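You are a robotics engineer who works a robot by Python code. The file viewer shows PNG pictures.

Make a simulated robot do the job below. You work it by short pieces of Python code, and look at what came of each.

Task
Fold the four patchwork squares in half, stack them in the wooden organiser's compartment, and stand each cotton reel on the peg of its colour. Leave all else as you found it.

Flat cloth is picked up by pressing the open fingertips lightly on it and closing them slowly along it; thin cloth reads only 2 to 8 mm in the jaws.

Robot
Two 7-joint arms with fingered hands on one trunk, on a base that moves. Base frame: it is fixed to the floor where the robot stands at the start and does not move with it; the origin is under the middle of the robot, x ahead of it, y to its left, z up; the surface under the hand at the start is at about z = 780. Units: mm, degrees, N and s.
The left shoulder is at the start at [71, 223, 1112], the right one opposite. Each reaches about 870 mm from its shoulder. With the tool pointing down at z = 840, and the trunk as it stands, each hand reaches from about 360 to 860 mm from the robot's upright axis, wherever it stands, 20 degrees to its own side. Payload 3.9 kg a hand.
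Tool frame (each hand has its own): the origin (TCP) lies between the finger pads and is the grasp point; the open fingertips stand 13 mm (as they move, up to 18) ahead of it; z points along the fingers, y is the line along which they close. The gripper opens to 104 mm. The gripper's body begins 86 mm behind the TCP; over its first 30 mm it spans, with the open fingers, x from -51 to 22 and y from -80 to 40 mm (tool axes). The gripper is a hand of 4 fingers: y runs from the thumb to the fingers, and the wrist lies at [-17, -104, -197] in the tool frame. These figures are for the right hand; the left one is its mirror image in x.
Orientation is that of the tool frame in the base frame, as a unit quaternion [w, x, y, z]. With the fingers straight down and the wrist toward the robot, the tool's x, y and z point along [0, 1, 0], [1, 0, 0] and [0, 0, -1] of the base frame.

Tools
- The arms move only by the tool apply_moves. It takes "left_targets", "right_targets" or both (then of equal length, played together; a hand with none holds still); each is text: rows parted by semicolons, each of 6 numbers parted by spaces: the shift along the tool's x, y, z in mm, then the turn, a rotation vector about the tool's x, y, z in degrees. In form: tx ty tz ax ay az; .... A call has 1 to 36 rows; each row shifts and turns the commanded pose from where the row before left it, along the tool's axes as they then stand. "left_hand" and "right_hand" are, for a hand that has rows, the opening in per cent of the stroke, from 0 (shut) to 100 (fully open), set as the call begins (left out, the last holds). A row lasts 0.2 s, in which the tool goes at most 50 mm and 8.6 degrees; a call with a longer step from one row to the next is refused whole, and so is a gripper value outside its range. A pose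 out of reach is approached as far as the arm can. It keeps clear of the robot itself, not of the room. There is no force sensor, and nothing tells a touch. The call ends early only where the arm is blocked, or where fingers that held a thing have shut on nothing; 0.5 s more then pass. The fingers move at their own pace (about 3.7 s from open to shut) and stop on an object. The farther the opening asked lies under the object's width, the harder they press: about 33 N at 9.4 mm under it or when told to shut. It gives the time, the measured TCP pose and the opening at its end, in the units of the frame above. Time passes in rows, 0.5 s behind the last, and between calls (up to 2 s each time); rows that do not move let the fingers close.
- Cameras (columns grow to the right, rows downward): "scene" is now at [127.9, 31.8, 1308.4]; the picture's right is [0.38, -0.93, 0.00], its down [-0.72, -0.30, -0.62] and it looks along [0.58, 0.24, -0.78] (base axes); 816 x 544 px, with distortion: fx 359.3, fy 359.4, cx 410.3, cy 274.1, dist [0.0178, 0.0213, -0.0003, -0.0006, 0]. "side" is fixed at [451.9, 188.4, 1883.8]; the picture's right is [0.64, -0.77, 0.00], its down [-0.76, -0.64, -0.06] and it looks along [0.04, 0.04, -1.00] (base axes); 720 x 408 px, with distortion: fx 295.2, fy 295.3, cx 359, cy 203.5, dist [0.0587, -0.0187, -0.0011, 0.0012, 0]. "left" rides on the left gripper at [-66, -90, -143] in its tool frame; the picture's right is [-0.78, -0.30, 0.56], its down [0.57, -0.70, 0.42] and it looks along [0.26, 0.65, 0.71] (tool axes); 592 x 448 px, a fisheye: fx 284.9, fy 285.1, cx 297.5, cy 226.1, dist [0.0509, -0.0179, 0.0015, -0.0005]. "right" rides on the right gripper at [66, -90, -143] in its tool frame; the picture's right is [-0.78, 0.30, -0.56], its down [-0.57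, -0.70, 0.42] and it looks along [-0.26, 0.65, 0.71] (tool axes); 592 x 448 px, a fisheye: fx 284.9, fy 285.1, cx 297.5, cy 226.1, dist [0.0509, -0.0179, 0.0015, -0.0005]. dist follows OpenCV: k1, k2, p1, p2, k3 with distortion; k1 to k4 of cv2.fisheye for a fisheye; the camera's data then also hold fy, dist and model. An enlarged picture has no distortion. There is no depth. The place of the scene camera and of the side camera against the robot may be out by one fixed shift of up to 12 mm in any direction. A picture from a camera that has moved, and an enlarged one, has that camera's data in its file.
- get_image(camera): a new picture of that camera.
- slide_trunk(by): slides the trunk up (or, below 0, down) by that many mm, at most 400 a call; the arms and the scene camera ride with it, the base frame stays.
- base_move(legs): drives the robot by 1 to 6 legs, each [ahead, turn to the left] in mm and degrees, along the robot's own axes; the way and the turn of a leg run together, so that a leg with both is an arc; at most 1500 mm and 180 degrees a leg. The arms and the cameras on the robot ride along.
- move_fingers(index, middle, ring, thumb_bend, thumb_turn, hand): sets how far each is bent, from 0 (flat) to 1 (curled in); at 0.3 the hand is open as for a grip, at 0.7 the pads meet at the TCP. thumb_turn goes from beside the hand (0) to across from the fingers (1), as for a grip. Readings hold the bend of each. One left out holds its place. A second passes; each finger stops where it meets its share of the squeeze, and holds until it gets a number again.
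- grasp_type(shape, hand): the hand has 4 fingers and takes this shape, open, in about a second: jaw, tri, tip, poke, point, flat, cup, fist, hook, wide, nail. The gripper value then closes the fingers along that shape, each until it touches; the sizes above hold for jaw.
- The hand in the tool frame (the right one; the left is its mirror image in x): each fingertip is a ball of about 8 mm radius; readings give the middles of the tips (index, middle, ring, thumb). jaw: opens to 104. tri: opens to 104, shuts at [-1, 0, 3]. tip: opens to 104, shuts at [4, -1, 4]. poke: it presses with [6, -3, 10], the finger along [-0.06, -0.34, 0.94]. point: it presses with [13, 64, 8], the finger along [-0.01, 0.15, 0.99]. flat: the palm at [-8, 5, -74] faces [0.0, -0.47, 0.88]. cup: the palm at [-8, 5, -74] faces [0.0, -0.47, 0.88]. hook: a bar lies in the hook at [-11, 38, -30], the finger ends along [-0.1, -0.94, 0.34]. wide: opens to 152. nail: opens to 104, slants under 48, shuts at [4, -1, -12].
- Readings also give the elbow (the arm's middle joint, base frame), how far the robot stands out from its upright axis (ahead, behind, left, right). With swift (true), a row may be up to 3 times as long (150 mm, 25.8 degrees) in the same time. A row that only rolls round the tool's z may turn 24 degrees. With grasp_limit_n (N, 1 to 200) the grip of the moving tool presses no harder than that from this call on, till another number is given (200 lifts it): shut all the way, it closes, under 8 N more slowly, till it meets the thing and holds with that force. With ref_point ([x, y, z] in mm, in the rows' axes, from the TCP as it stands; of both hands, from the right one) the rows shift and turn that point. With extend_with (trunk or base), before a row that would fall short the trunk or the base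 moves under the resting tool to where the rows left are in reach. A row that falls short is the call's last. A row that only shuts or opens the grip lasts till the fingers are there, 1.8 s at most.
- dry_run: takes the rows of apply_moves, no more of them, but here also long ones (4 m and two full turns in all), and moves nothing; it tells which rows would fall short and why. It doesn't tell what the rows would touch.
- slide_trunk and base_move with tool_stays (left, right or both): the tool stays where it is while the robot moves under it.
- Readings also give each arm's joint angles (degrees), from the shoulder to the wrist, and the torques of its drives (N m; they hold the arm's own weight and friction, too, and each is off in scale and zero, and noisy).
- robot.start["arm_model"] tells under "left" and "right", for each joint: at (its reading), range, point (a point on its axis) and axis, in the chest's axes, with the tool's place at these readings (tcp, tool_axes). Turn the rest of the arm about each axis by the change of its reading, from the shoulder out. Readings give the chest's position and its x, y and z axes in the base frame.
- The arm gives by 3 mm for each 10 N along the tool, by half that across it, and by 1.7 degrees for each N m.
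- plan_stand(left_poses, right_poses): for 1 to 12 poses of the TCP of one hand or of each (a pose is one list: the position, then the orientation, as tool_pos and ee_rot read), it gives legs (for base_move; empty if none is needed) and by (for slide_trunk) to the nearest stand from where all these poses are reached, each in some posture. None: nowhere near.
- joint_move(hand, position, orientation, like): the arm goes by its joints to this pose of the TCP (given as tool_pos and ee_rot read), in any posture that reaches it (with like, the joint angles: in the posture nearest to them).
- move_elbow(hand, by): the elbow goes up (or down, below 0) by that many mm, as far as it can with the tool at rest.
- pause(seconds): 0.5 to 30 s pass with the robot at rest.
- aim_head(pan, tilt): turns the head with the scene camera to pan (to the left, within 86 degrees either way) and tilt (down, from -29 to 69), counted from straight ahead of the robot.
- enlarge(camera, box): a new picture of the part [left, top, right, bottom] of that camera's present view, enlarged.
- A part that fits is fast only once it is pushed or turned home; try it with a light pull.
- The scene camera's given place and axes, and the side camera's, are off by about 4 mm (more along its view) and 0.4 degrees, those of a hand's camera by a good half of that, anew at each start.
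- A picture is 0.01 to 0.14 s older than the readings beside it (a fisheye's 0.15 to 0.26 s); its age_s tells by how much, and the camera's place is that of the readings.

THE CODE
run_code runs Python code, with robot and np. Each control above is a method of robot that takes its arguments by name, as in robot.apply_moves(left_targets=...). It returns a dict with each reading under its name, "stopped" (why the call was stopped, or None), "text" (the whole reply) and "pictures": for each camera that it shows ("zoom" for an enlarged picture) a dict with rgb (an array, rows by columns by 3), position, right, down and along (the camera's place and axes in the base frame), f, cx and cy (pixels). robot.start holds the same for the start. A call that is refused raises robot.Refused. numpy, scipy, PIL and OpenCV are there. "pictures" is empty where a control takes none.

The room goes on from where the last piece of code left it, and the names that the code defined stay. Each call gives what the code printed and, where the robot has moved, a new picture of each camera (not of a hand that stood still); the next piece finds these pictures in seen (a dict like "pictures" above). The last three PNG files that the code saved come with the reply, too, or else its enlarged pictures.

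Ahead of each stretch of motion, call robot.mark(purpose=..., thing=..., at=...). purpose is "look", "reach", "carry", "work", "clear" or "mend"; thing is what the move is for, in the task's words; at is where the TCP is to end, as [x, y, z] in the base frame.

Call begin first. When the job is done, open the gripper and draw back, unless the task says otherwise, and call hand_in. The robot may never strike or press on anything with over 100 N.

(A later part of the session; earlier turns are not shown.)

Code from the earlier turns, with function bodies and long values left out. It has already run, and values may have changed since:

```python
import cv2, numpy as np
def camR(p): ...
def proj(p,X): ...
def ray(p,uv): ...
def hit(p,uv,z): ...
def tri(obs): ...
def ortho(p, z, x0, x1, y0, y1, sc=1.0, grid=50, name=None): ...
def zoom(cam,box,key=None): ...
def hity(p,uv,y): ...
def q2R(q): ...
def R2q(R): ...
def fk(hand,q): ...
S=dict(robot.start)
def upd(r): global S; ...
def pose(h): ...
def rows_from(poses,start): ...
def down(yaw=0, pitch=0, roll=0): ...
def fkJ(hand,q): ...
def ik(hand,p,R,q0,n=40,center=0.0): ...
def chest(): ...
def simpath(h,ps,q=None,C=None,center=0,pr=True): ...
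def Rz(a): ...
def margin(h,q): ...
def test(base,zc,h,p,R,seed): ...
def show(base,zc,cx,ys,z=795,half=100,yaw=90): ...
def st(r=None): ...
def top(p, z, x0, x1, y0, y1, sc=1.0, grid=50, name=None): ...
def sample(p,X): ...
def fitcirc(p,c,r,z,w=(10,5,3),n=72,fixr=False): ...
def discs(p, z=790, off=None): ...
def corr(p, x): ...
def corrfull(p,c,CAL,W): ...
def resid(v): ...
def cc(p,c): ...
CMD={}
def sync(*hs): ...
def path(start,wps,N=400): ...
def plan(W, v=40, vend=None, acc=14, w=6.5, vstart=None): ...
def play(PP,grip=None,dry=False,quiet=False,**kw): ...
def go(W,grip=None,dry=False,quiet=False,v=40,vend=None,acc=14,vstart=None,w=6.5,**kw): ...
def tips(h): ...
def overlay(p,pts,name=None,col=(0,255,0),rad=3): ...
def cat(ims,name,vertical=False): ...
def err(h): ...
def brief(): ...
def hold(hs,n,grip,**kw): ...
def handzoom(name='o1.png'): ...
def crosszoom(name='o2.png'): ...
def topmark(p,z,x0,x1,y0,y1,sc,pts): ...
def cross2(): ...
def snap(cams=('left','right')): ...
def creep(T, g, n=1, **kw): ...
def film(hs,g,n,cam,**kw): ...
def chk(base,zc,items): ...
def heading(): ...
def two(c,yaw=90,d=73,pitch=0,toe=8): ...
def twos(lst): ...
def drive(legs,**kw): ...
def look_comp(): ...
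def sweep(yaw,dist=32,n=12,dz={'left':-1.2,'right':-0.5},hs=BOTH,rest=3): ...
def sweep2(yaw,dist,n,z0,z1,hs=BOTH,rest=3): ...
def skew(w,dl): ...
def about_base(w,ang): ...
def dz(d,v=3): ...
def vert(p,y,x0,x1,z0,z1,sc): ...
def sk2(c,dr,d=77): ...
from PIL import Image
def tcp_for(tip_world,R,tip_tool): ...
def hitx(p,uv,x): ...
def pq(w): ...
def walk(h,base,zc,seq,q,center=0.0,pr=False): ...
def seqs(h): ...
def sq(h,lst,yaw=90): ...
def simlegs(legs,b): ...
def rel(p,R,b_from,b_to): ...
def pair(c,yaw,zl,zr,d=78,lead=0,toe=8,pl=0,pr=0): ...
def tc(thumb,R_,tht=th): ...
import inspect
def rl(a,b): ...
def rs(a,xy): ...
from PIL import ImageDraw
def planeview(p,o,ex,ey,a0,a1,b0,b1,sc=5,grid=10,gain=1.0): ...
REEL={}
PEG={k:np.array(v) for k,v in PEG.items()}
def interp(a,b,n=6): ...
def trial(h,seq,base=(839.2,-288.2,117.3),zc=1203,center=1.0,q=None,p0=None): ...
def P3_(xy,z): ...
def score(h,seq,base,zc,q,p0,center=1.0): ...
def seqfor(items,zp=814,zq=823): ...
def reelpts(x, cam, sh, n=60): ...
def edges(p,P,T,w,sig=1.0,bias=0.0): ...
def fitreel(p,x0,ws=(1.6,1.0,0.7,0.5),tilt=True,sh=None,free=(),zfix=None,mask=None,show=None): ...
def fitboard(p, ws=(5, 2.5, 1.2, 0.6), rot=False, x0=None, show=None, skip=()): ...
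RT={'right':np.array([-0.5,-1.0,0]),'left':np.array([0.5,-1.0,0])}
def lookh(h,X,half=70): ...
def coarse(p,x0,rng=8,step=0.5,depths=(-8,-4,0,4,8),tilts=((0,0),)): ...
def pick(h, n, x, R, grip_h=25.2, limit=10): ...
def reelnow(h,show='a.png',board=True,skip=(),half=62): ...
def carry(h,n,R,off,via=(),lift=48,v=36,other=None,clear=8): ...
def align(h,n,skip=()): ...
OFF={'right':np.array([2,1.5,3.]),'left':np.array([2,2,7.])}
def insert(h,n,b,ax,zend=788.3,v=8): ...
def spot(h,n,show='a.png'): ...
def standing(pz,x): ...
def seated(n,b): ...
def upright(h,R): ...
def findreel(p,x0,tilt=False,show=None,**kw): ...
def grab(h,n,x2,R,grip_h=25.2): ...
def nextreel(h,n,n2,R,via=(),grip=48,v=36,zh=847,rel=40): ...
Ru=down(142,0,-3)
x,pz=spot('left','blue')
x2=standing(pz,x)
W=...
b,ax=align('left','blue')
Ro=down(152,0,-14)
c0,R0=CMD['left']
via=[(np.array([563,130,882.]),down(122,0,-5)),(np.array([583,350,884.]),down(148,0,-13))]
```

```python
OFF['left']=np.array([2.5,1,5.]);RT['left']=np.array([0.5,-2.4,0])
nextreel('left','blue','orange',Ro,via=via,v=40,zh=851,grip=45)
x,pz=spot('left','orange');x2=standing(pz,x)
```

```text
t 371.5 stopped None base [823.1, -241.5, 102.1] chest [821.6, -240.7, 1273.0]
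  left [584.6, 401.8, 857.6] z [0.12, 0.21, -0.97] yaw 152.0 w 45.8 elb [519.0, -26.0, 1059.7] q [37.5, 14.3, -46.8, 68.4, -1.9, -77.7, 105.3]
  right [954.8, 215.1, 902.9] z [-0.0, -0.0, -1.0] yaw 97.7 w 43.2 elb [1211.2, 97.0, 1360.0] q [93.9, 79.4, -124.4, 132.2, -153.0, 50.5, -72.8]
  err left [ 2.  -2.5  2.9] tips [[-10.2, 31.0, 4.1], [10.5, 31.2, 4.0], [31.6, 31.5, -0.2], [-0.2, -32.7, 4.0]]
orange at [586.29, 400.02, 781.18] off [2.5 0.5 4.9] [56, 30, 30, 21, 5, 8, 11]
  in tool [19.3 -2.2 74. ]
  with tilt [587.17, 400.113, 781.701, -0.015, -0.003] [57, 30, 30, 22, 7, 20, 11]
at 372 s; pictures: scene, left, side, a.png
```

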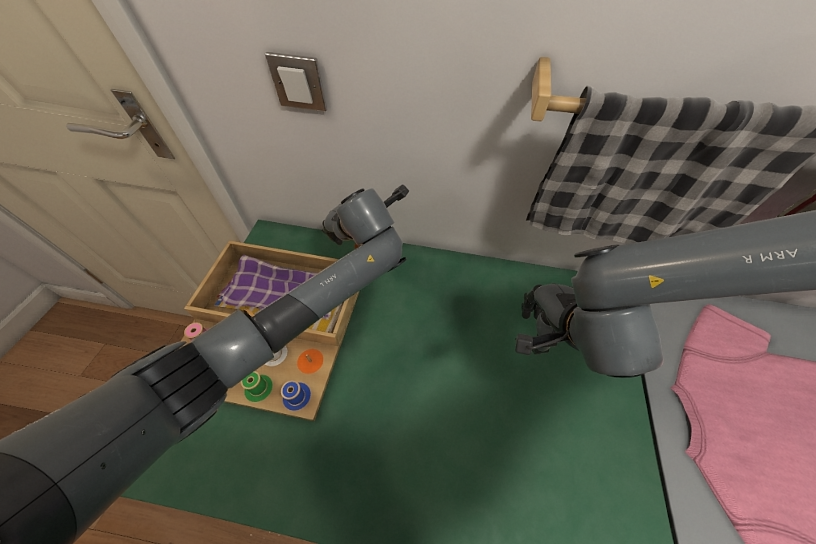

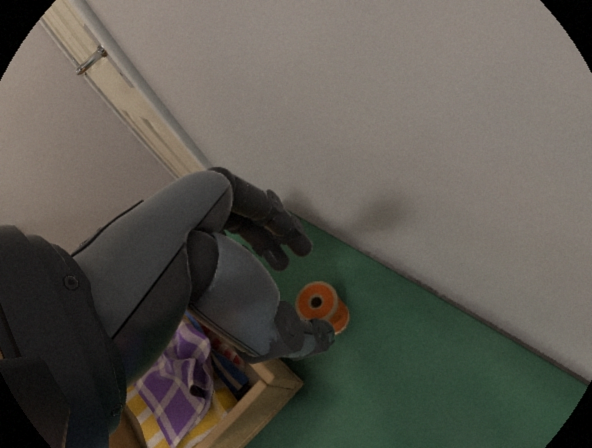

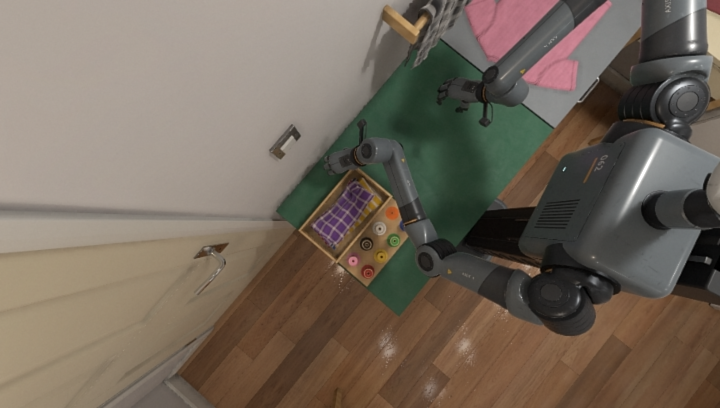

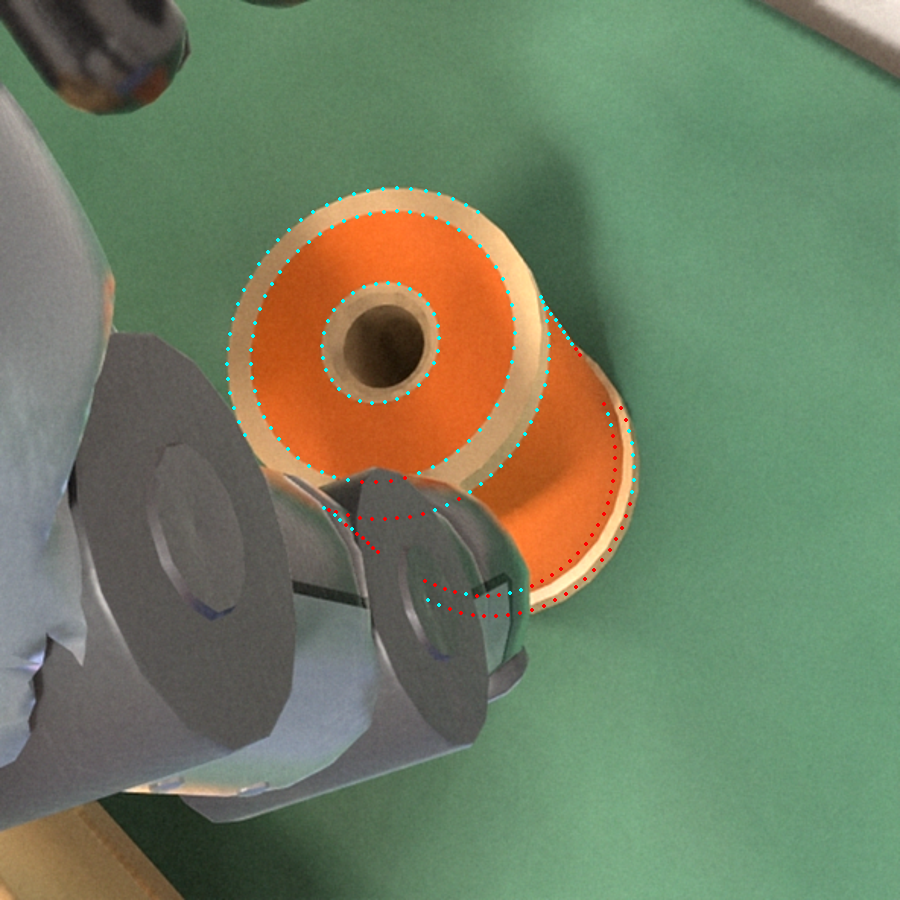

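```python
grab('left','orange',x2,Ro,grip_h=28)
W=carry('left','orange',down(164,0,-14),np.array([2,3,3.]),via=[(np.array([582,350,890.]),down(154,0,-14)),(np.array([560,152,886.]),down(163,0,-14))],lift=88)
go(W,v=38,vend=4)
b,ax=align('left','orange')
print((tips('left')-OFF['left']).round(1))
```

```text
picked orange w 22.1 err [ 2.9 -2.5  1.7] tips [[-7.7, 19.0, 4.6], [10.9, 16.9, 4.6], [30.2, 11.1, 0.2], [2.0, -21.5, 2.7]]
  reel bottom in tool [ 7.4 -1.5 29.5]
reel [589.4 401.  781.7] tilt deg [-1.1  0. ] [57, 30, 24, 25, 12, 21, 12] in tool [ 5.4 -3.4 30. ]
t 377.4 stopped None base [823.1, -241.5, 102.1] chest [821.6, -240.8, 1273.1]
  left [556.1, 126.6, 857.6] z [0.06, 0.23, -0.97] yaw 163.8 w 21.4 elb [450.0, -253.0, 1020.0] q [-4.3, 33.9, -49.4, 122.0, -21.3, -97.3, 117.8]
  right [954.8, 215.1, 903.0] z [-0.0, -0.0, -1.0] yaw 97.7 w 43.2 elb [1211.2, 97.0, 1360.0] q [93.9, 79.4, -124.4, 132.1, -153.0, 50.5, -72.8]
  err left [ 1.9 -2.   1.9] tips [[-7.7, 19.0, 4.6], [11.2, 16.7, 3.4], [30.2, 11.1, 0.2], [2.0, -21.5, 2.7]]
reel [560.  128.  827.2] tilt deg [-1.4 -1.6] [54, 30, 25, 27, 13, 21, 12] in tool [ 5.  -3.5 30.1]
board [-4.84, -1.54, -2.27, -0.23, -0.56, -0.07] {'pink': 25, 'black': 28, 'white': 19, 'orange': 57, 'red': 11, 'yellow': 25, 'green': 13, 'blue': 52}
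reel bottom - peg tip [-1.83, 1.7, 8.07] tilt [-1.9 -1.3] off [3.  2.2 3.1]
[[537.2 138.  851.9]
 [534.2 119.4 848.5]
 [534.2  99.4 847. ]
 [573.3 117.2 851.3]]
at 377 s; pictures: scene, left, side, c.png, a.png, b.png
```

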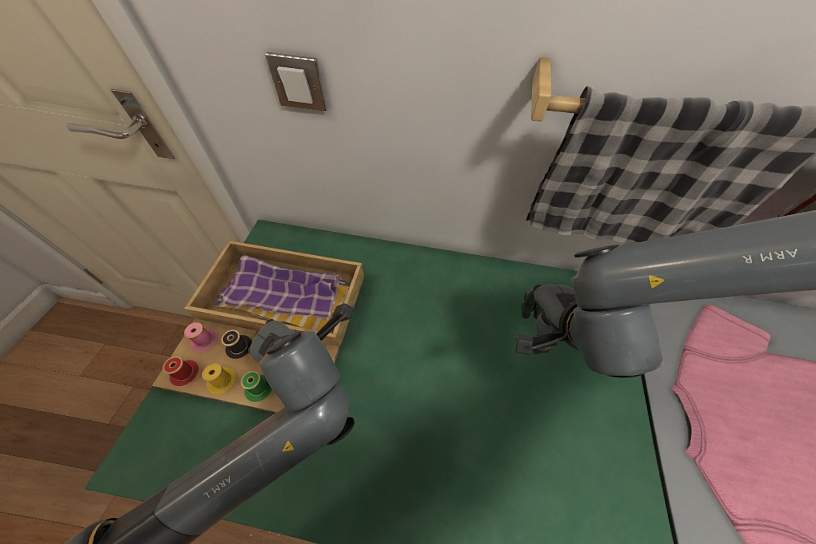

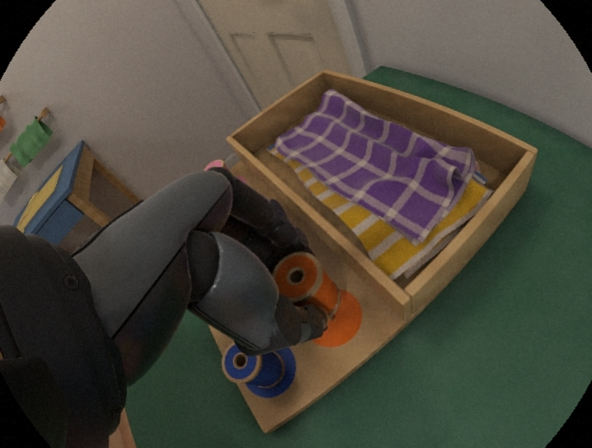

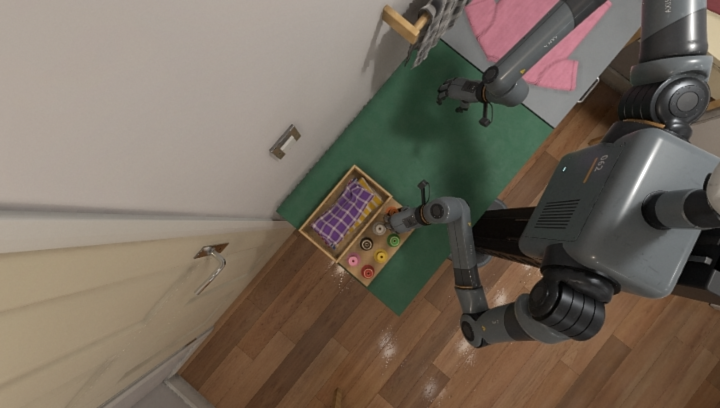

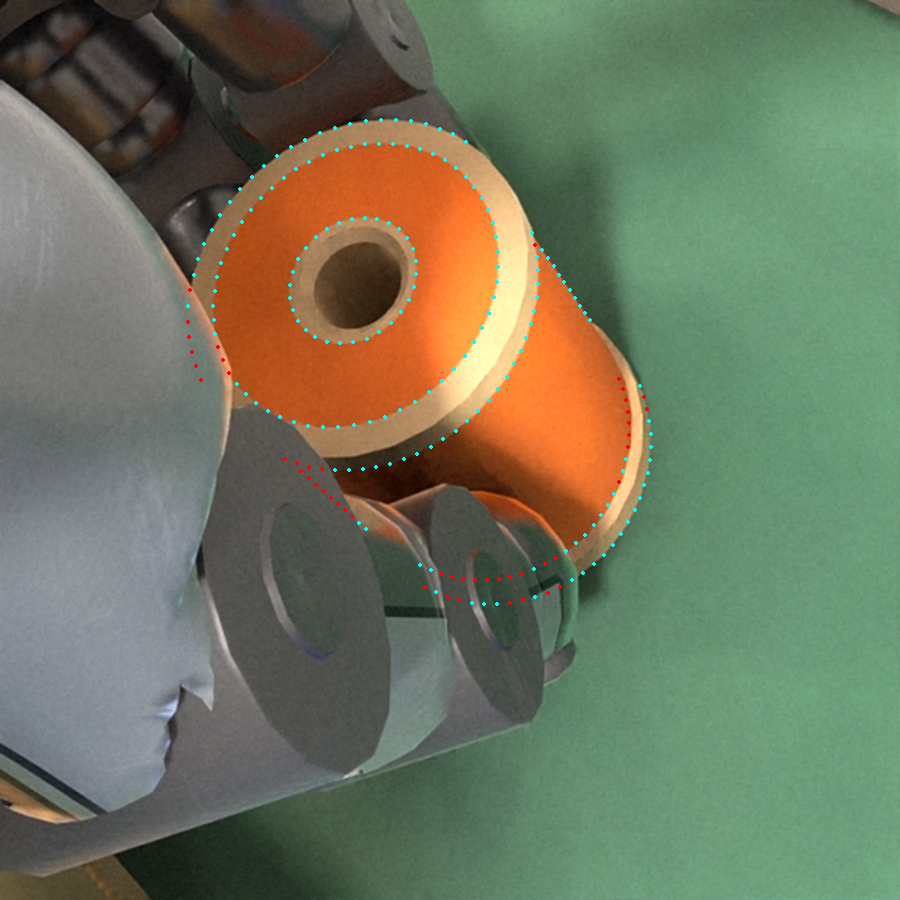

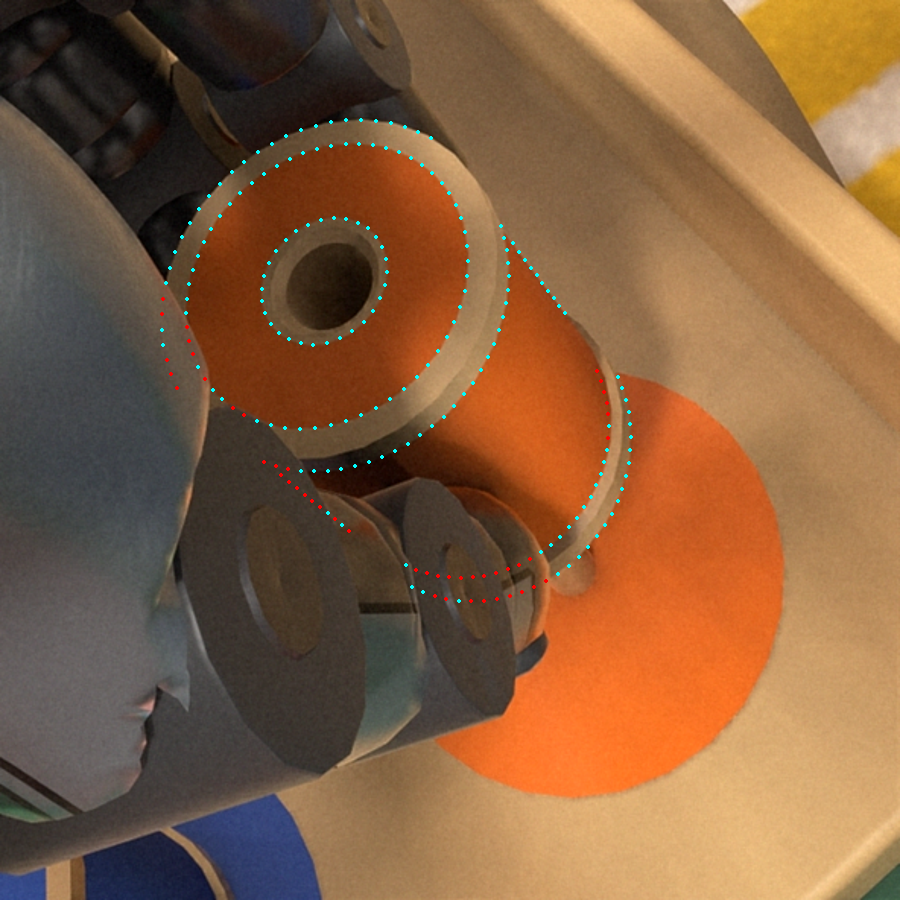

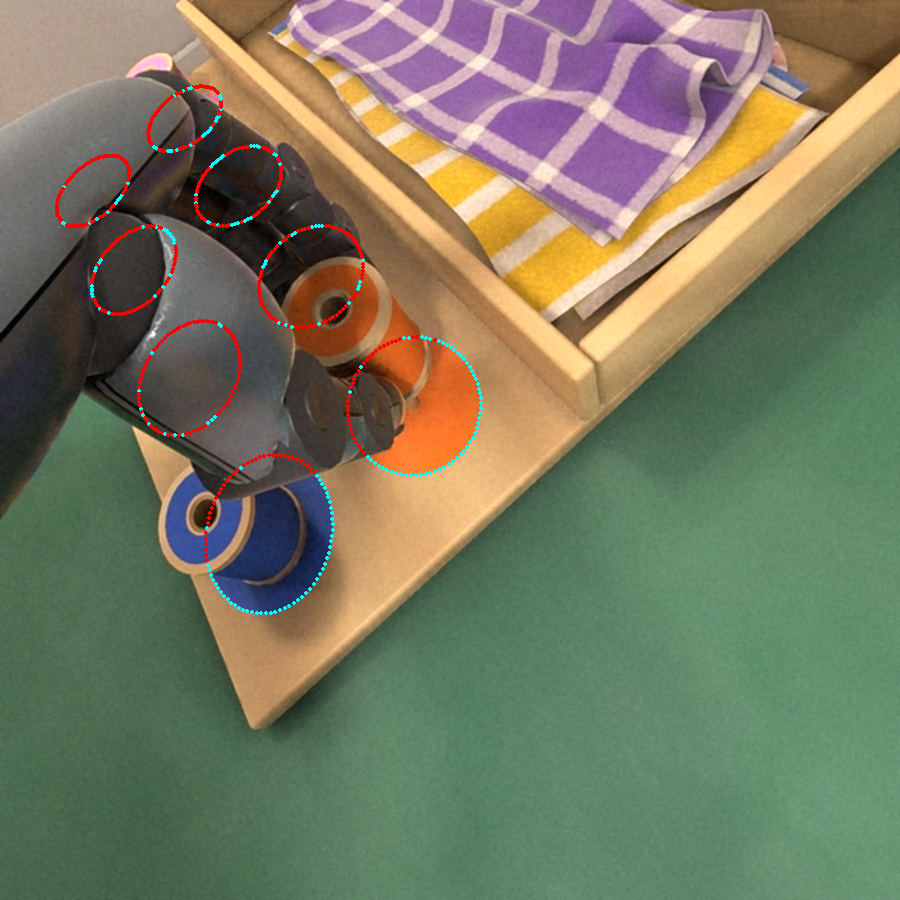

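```python
src=inspect.getsource(align).replace("x0=-OFF[h],rot=True","x0=np.r_[-OFF[h],-0.5,0.5,-0.1],rot=False").replace('def align','def align2');exec(src)
sk=('pink','black','white','red','yellow','green')
b,ax=align2('left','orange',skip=sk)
insert('left','orange',b,ax,zend=787.4)
b,ax=align2('left','orange',skip=sk);print(seated('orange',b))
```

```text
reel [560.  128.  827.2] tilt deg [-1.4 -1.6] [54, 30, 25, 26, 15, 17, 11] in tool [ 4.9 -3.5 30.1]
board [-0.72, -0.5, -3.56, -0.5, 0.5, -0.1] {'orange': 59, 'blue': 54}
reel bottom - peg tip [-1.11, 1.94, 8.47] tilt [-0.9 -1.1] off [2.3 1.9 2.7]
err before [ 1.9 -2.   1.9] after [ 1.9 -2.   2.7] w 21.4 [[-7.7, 19.0, 4.6], [11.2, 16.7, 3.4], [30.2, 11.1, 0.2], [2.0, -21.5, 2.7]]
reel [561.4 126.2 791. ] tilt deg [-0.9 -0.5] [55, 30, 24, 26, 14, 13, 11] in tool [ 4.7 -3.7 30. ]
board [-1.17, -1.49, -4.05, -0.5, 0.5, -0.1] {'orange': 54, 'blue': 47}
reel bottom - peg tip [-0.18, -0.86, -28.16] tilt [-0.4  0. ] off [2.8 2.9 3.2]
True
at 379 s; pictures: scene, left, side, a.png, b.png
```

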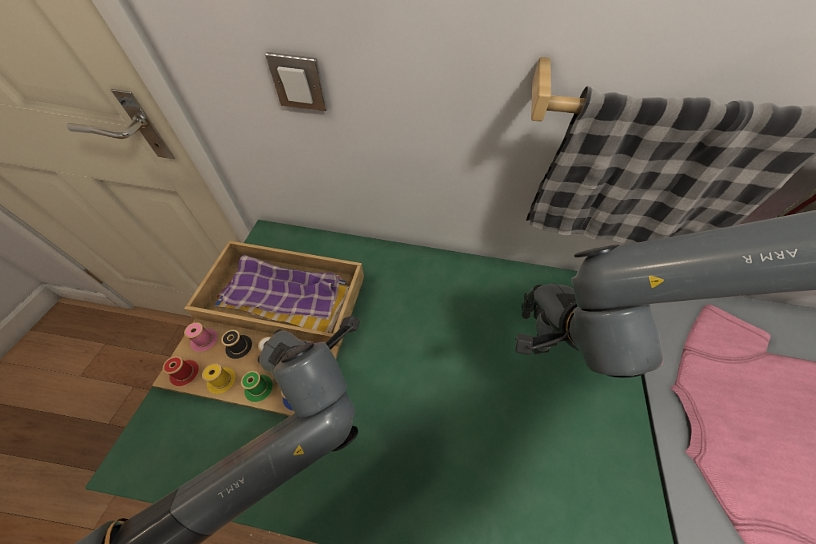

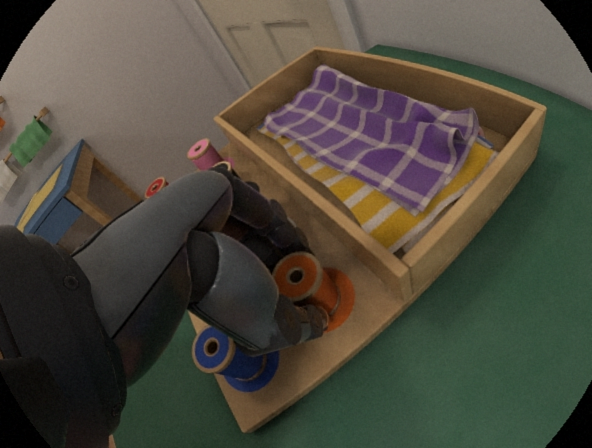

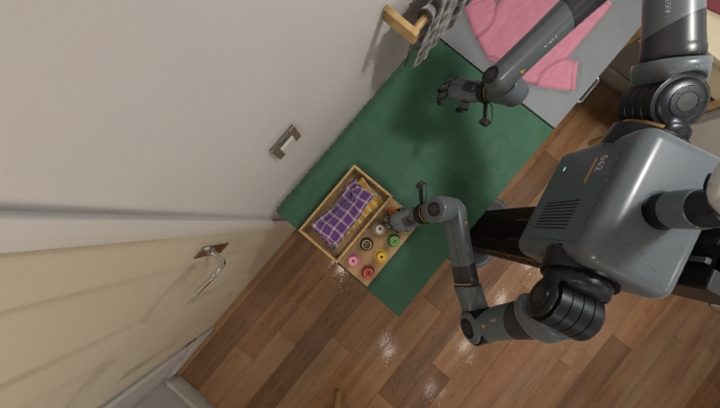

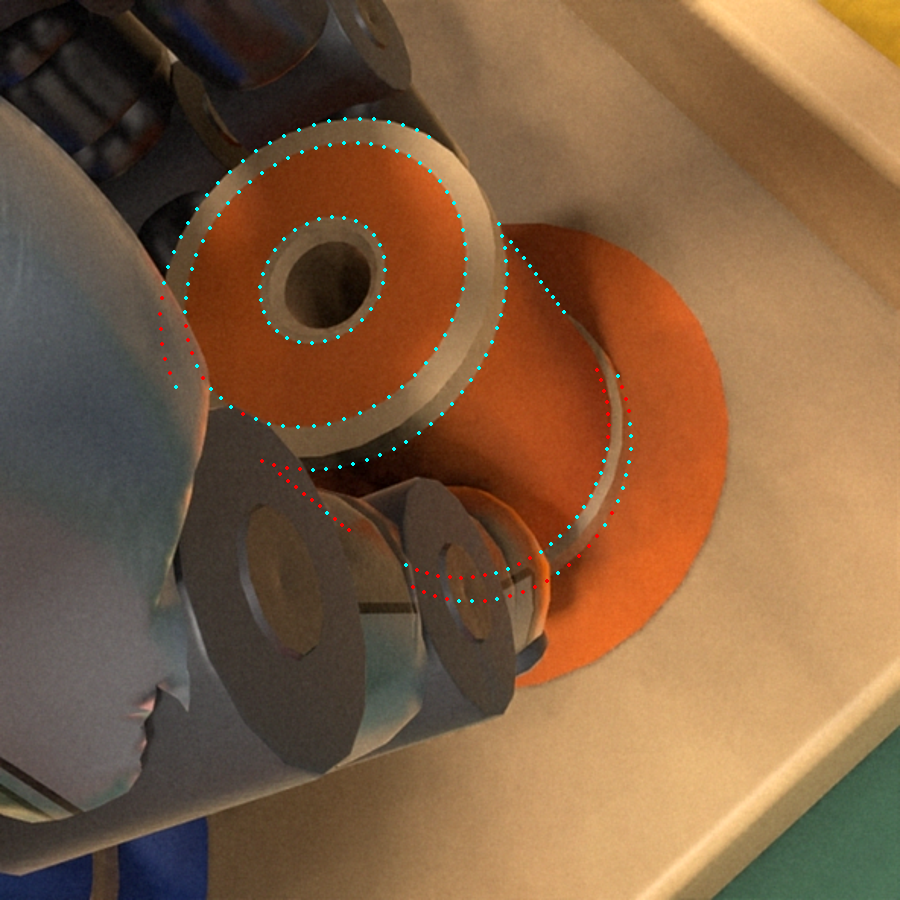

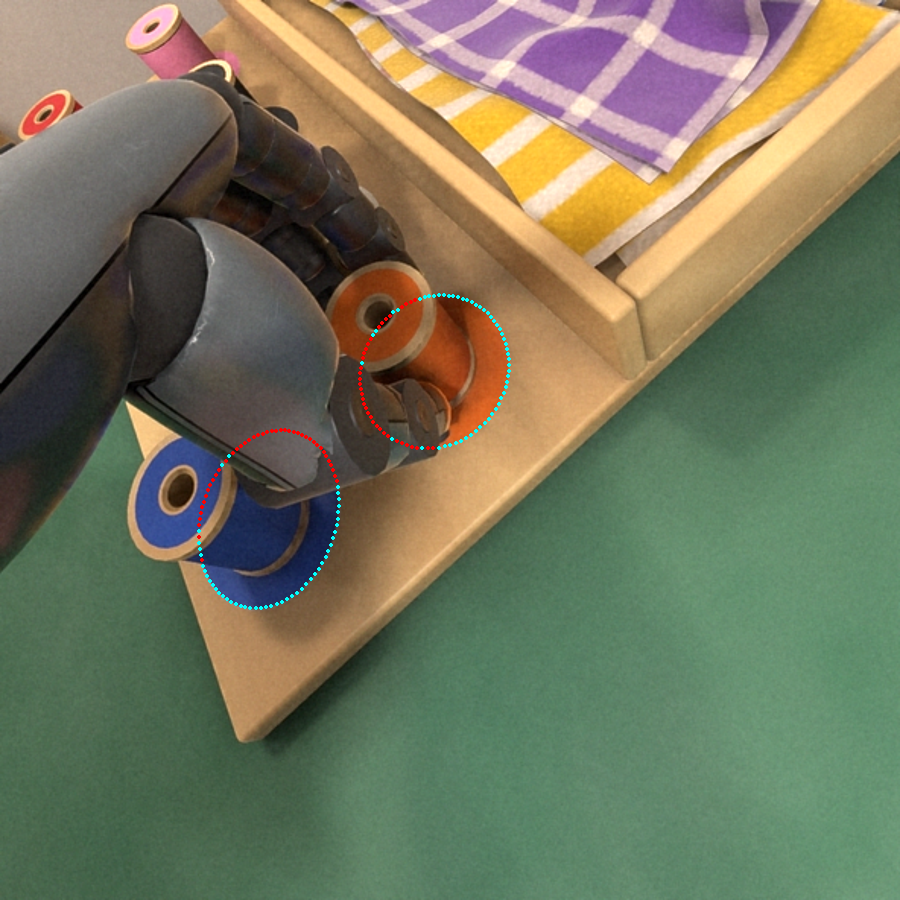

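```python
zl_=cc(zoom('left',[240,30,520,260]),'left');Image.fromarray(np.clip(zl_['rgb']*1.15,0,255).astype('uint8')).resize((1184,int(1184*zl_['rgb'].shape[0]/zl_['rgb'].shape[1])),Image.BICUBIC).save('a.png')
zs_=cc(zoom('scene',[180,225,375,355]),'scene');Image.fromarray(np.clip(zs_['rgb']*1.3,0,255).astype('uint8')).resize((1224,816),Image.BICUBIC).save('b.png')
p=cc(zoom('side',[300,155,405,260]),'side')
im1=top(p,808,290,620,150,360,3.6,name='c.png')
```

```text
at 379 s; pictures: a.png, b.png, c.png
```

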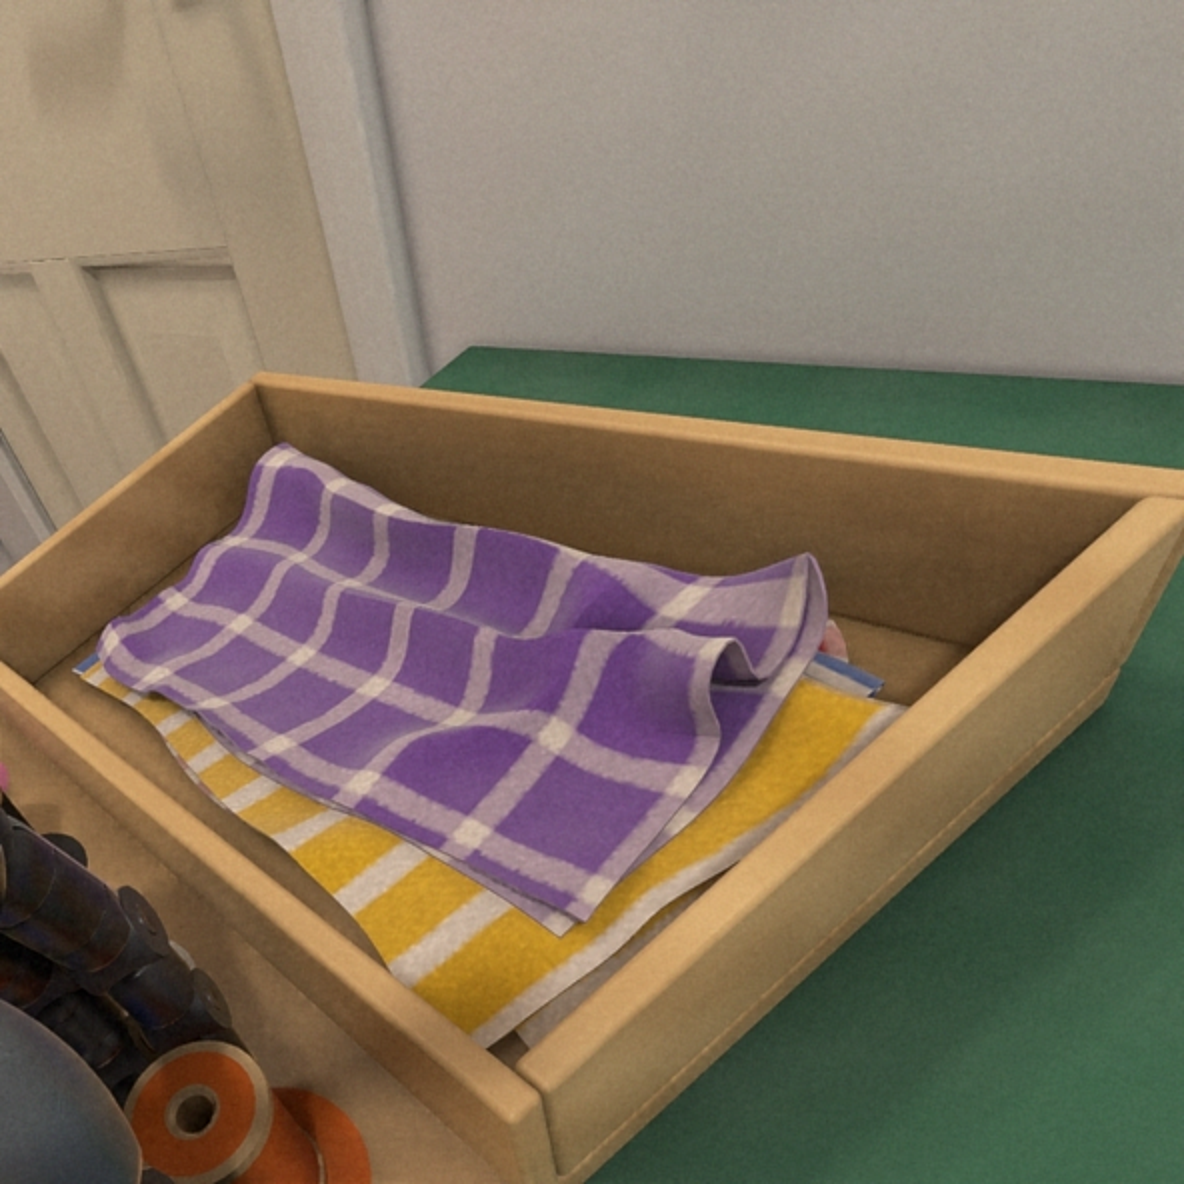

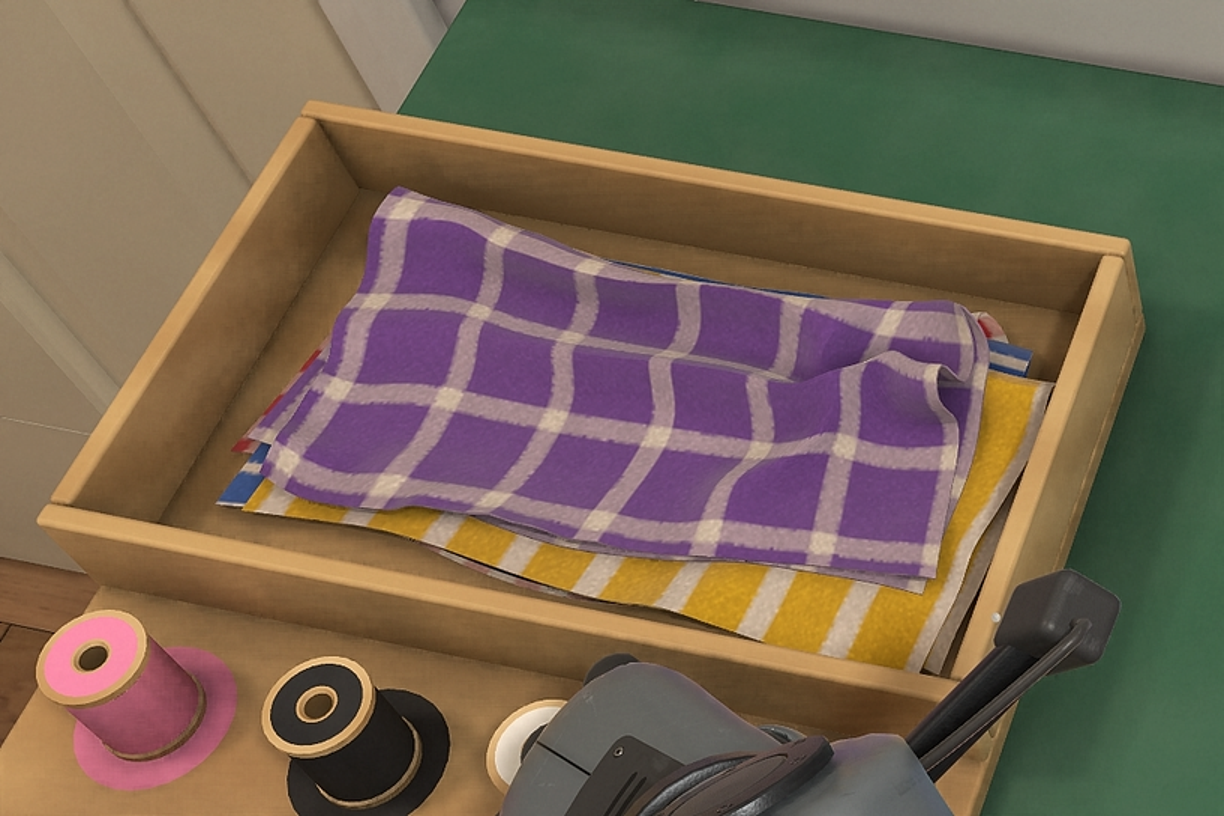

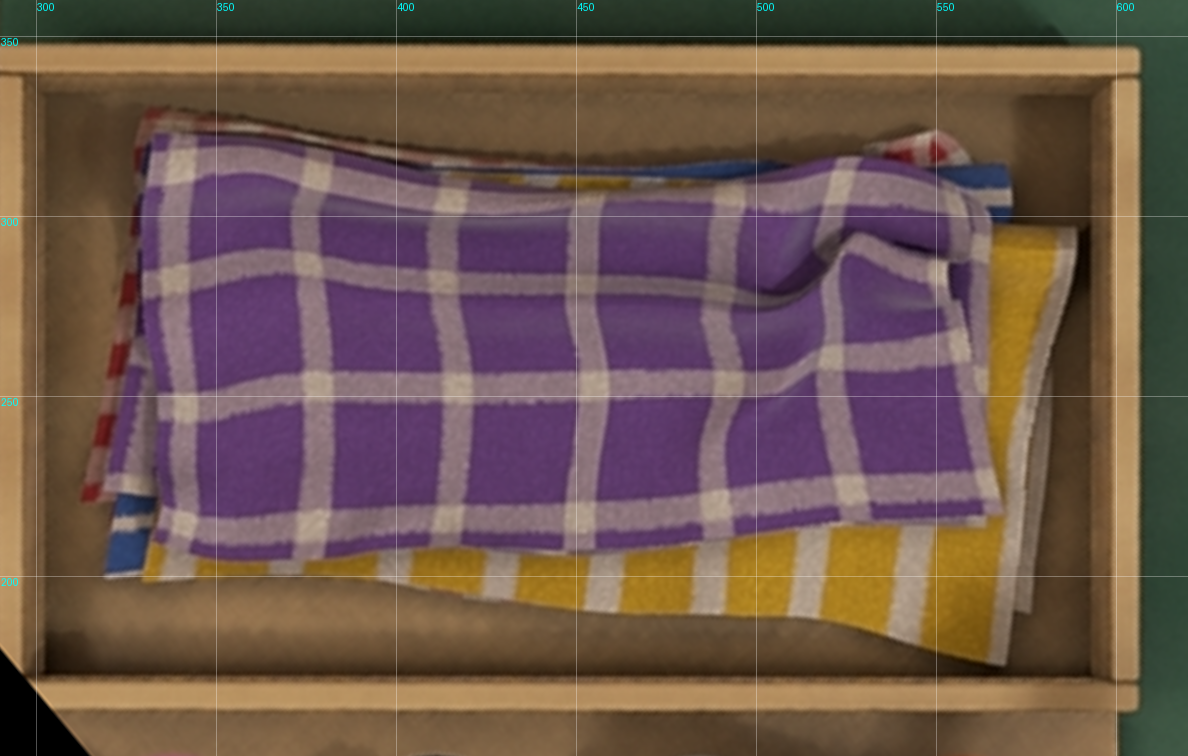

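```python
k=zl_['rgb'].shape[1]/1184;k2=zs_['rgb'].shape[1]/1224
zl2_=dict(zl_);zl2_['position']=np.array(zl_['position'])-OFF['left']
for n,a,xy in [('crease right',(808,555),(556,303)),('hump',(722,645),(551,283)),('crease left',(283,450),(338,318)),('mid',(372,688),(452,252)),('near right',(596,888),(563,225))]:
    X,r=tri([(zl2_,np.array(a)*k),(p,proj(p,[xy[0],xy[1],808])[0])]);print(n,X.round(0),r.round(1))
robot.mark(purpose='clear',thing='orange cotton reel',at=[670,130,950])
c0,R0=CMD['left']
W={'left':[(c0+[0,0,44],R0),(np.array([600,135,915.]),down(152,0,-10)),(np.array([680,165,945.]),down(135,8,-4))]}
go(W,dry=True)
```

```text
crease right [554. 301. 833.] [0.9 0.9]
hump [550. 282. 822.] [0.6 0.6]
crease left [339. 316. 818.] [0.8 0.8]
mid [452. 253. 792.] [0.6 0.6]
near right [564. 226. 801.] [0.7 0.7]
rows 8 every row is in reach
left fingertips at the last pose, as now bent (base frame): [[675.0, 182.0, 946.0], [663.0, 167.0, 944.0], [653.0, 149.0, 946.0], [697.0, 147.0, 941.0]]
at 379 s; pictures: scene, side
```

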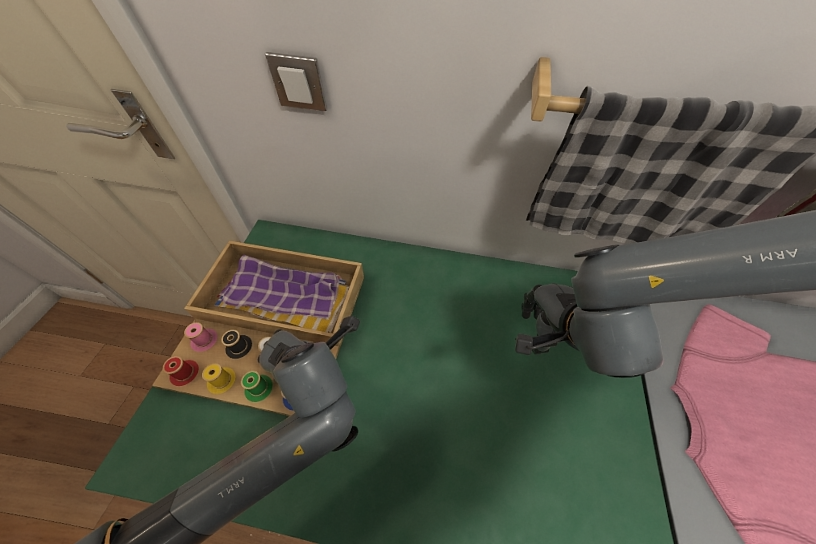

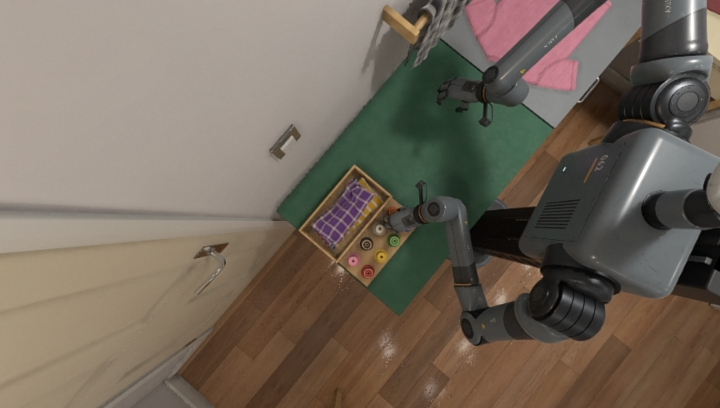

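```python
robot.mark(purpose='clear',thing='orange cotton reel',at=[float(t) for t in c0+[0,0,44]])
hold(['left'],1,{'left':40})
th=np.array(S['left_fingertips'][3]);e=err('left');o=np.array([2,1,4.]);Rs_=down(104,33)
def TW(t,R=Rs_): return (tcp_for(np.array(t,float)+o-e,R,th),R)
W1={'left':[(c0+[0,0,44],R0),(np.array([552,215,885.]),down(130,17,-6)),TW((549,283,858)),TW((550,288,843))]}
W2={'left':[TW((551,290,830)),TW((552,303,825)),TW((552,316,820))]}
go({'left':W1['left']+W2['left']},dry=True)
trial('left',[('w',p_,R_) for p_,R_ in W1['left']+W2['left']],base=(823,-241,102),zc=1273,center=0.2);
```

```text
rows 15 every row is in reach
left fingertips at the last pose, as now bent (base frame): [[551.0, 368.0, 855.0], [532.0, 362.0, 854.0], [512.0, 356.0, 858.0], [555.0, 317.0, 823.0]]
w              [556. 127. 863.] m 16 e 0.0 [ -5.  31. -47. 122. -23. -99. 114.] elb [ 464. -254. 1014.]
w              [552. 215. 885.] m 19 e 0.0 [  7.  41. -53. 116. -25. -79.  95.] elb [ 414. -203. 1043.]
w              [543. 309. 878.] m 31 e 0.0 [ 16.  45. -56.  97. -41. -49.  99.] elb [ 392. -165. 1066.]
w              [544. 314. 863.] m 47 e 0.0 [ 16.  43. -56.  94. -43. -47. 101.] elb [ 401. -162. 1059.]
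w              [545. 316. 850.] m 51 e 0.0 [ 15.  41. -55.  91. -45. -45. 102.] elb [ 408. -162. 1052.]
w              [546. 329. 845.] m 54 e 0.0 [ 16.  39. -55.  87. -46. -44. 102.] elb [ 417. -153. 1048.]
w              [546. 342. 840.] m 58 e 0.0 [ 18.  36. -54.  83. -46. -42. 102.] elb [ 425. -144. 1045.]
at 380 s; pictures: scene, left, side
```

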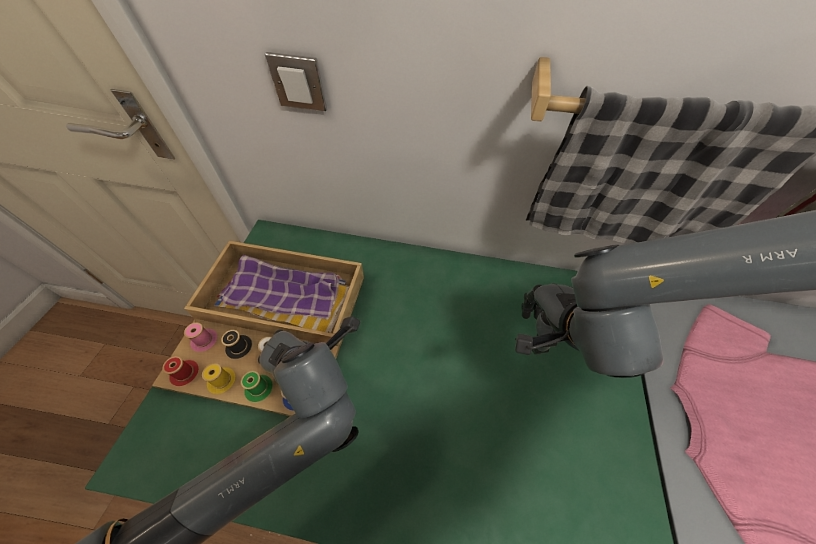

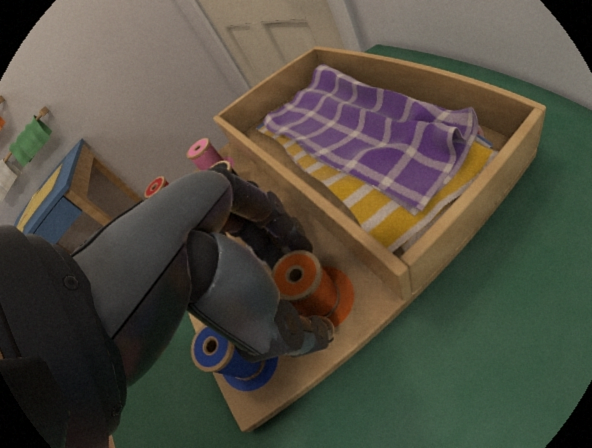

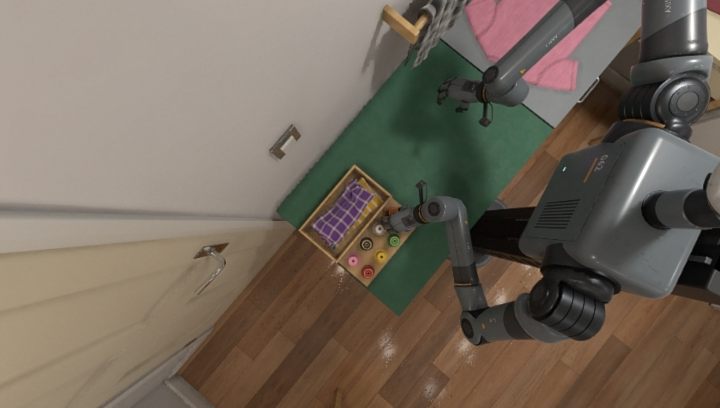

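```python
robot.mark(purpose='work',thing='purple patchwork square',at=[546,342,842])
go(W1,v=30,vend=5)
print((tips('left')-o).round(1))
zt,p0=lookh('left',tips('left')[3]+[0,8,-15],75)
im=Image.fromarray(np.clip(zt['rgb']*1.3,0,255).astype('uint8')).resize((1036,1036),Image.BICUBIC);d=ImageDraw.Draw(im)
for t in [(554,301,833),(550,282,822),(551,290,830),(552,303,825),(552,316,820),(552,336,831.5)]:
    u=proj(zt,np.array(t)+o)[0]*1036/592;d.ellipse([u[0]-4,u[1]-4,u[0]+4,u[1]+4],outline=(0,255,255));d.text((u[0]+6,u[1]),str(t),fill=(0,255,255))
im.save('a.png')
```

```text
t 383.6 stopped None base [823.1, -241.5, 102.1] chest [821.7, -240.5, 1273.3]
  left [547.3, 312.0, 865.5] z [-0.13, 0.53, -0.84] yaw 103.8 w 40.6 elb [385.1, -148.0, 1076.0] q [20.3, 46.3, -62.4, 94.9, -41.0, -50.0, 105.0]
  right [954.9, 215.2, 902.8] z [-0.0, -0.0, -1.0] yaw 97.7 w 43.2 elb [1211.2, 97.0, 1360.0] q [93.9, 79.4, -124.4, 132.1, -153.1, 50.6, -72.7]
  err left [ 3.1 -2.1  2. ] tips [[-8.8, 29.4, 4.4], [10.8, 27.6, 3.1], [32.1, 29.8, 0.1], [0.1, -28.5, 2.4]]
[[547.4 339.4 873.8]
 [528.9 332.6 873.9]
 [508.1 327.7 877.6]
 [550.6 289.  844. ]]
at 384 s; pictures: scene, left, side, a.png
```

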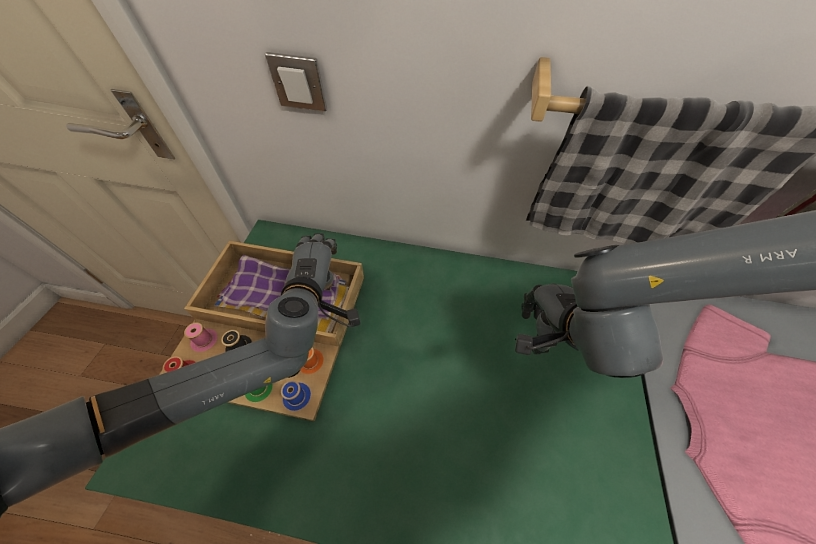

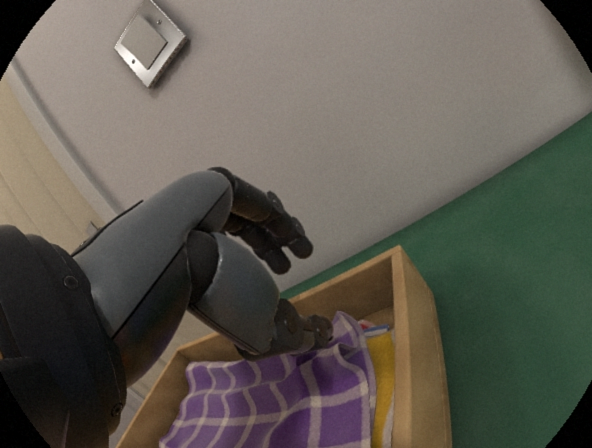

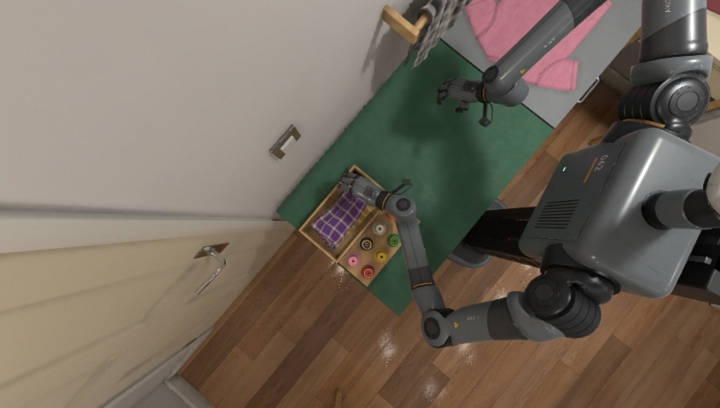

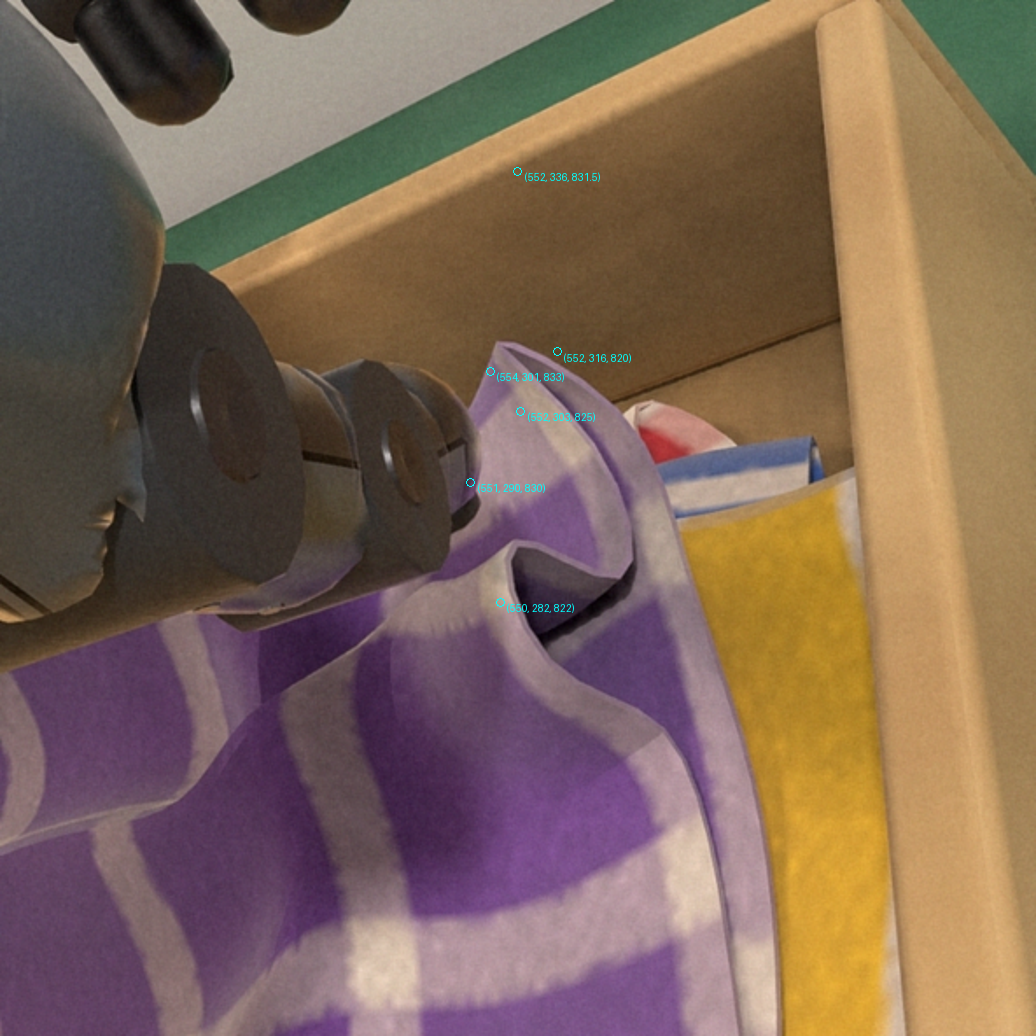

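```python
e=err('left');o=np.array([2,2,6.])
W2={'left':[TW((548,290,830)),TW((548,303,824)),TW((548,316,818))]}
go(W2,v=6,vend=3)
print((tips('left')-o).round(1))
zt,p0=lookh('left',tips('left')[3]+[0,-5,-5],75)
Image.fromarray(np.clip(zt['rgb']*1.3,0,255).astype('uint8')).resize((1036,1036),Image.BICUBIC).save('a.png')
```

```text
t 385.5 stopped None base [823.1, -241.5, 102.1] chest [821.7, -240.4, 1273.3]
  left [544.9, 341.4, 842.4] z [-0.13, 0.53, -0.84] yaw 103.8 w 40.6 elb [404.0, -127.1, 1066.1] q [23.1, 41.0, -62.4, 84.6, -43.0, -45.9, 107.8]
  right [954.8, 215.3, 902.8] z [-0.0, -0.0, -1.0] yaw 97.7 w 43.2 elb [1211.2, 97.0, 1360.0] q [93.9, 79.4, -124.4, 132.1, -153.1, 50.6, -72.7]
  err left [ 2.8 -2.   1.7] tips [[-8.8, 29.4, 4.4], [10.8, 27.6, 3.1], [32.1, 29.8, 0.1], [0.1, -28.5, 2.4]]
[[545.  367.8 848.7]
 [526.5 361.  848.8]
 [505.7 356.1 852.5]
 [548.2 317.4 818.9]]
at 385 s; pictures: scene, left, side, a.png
```

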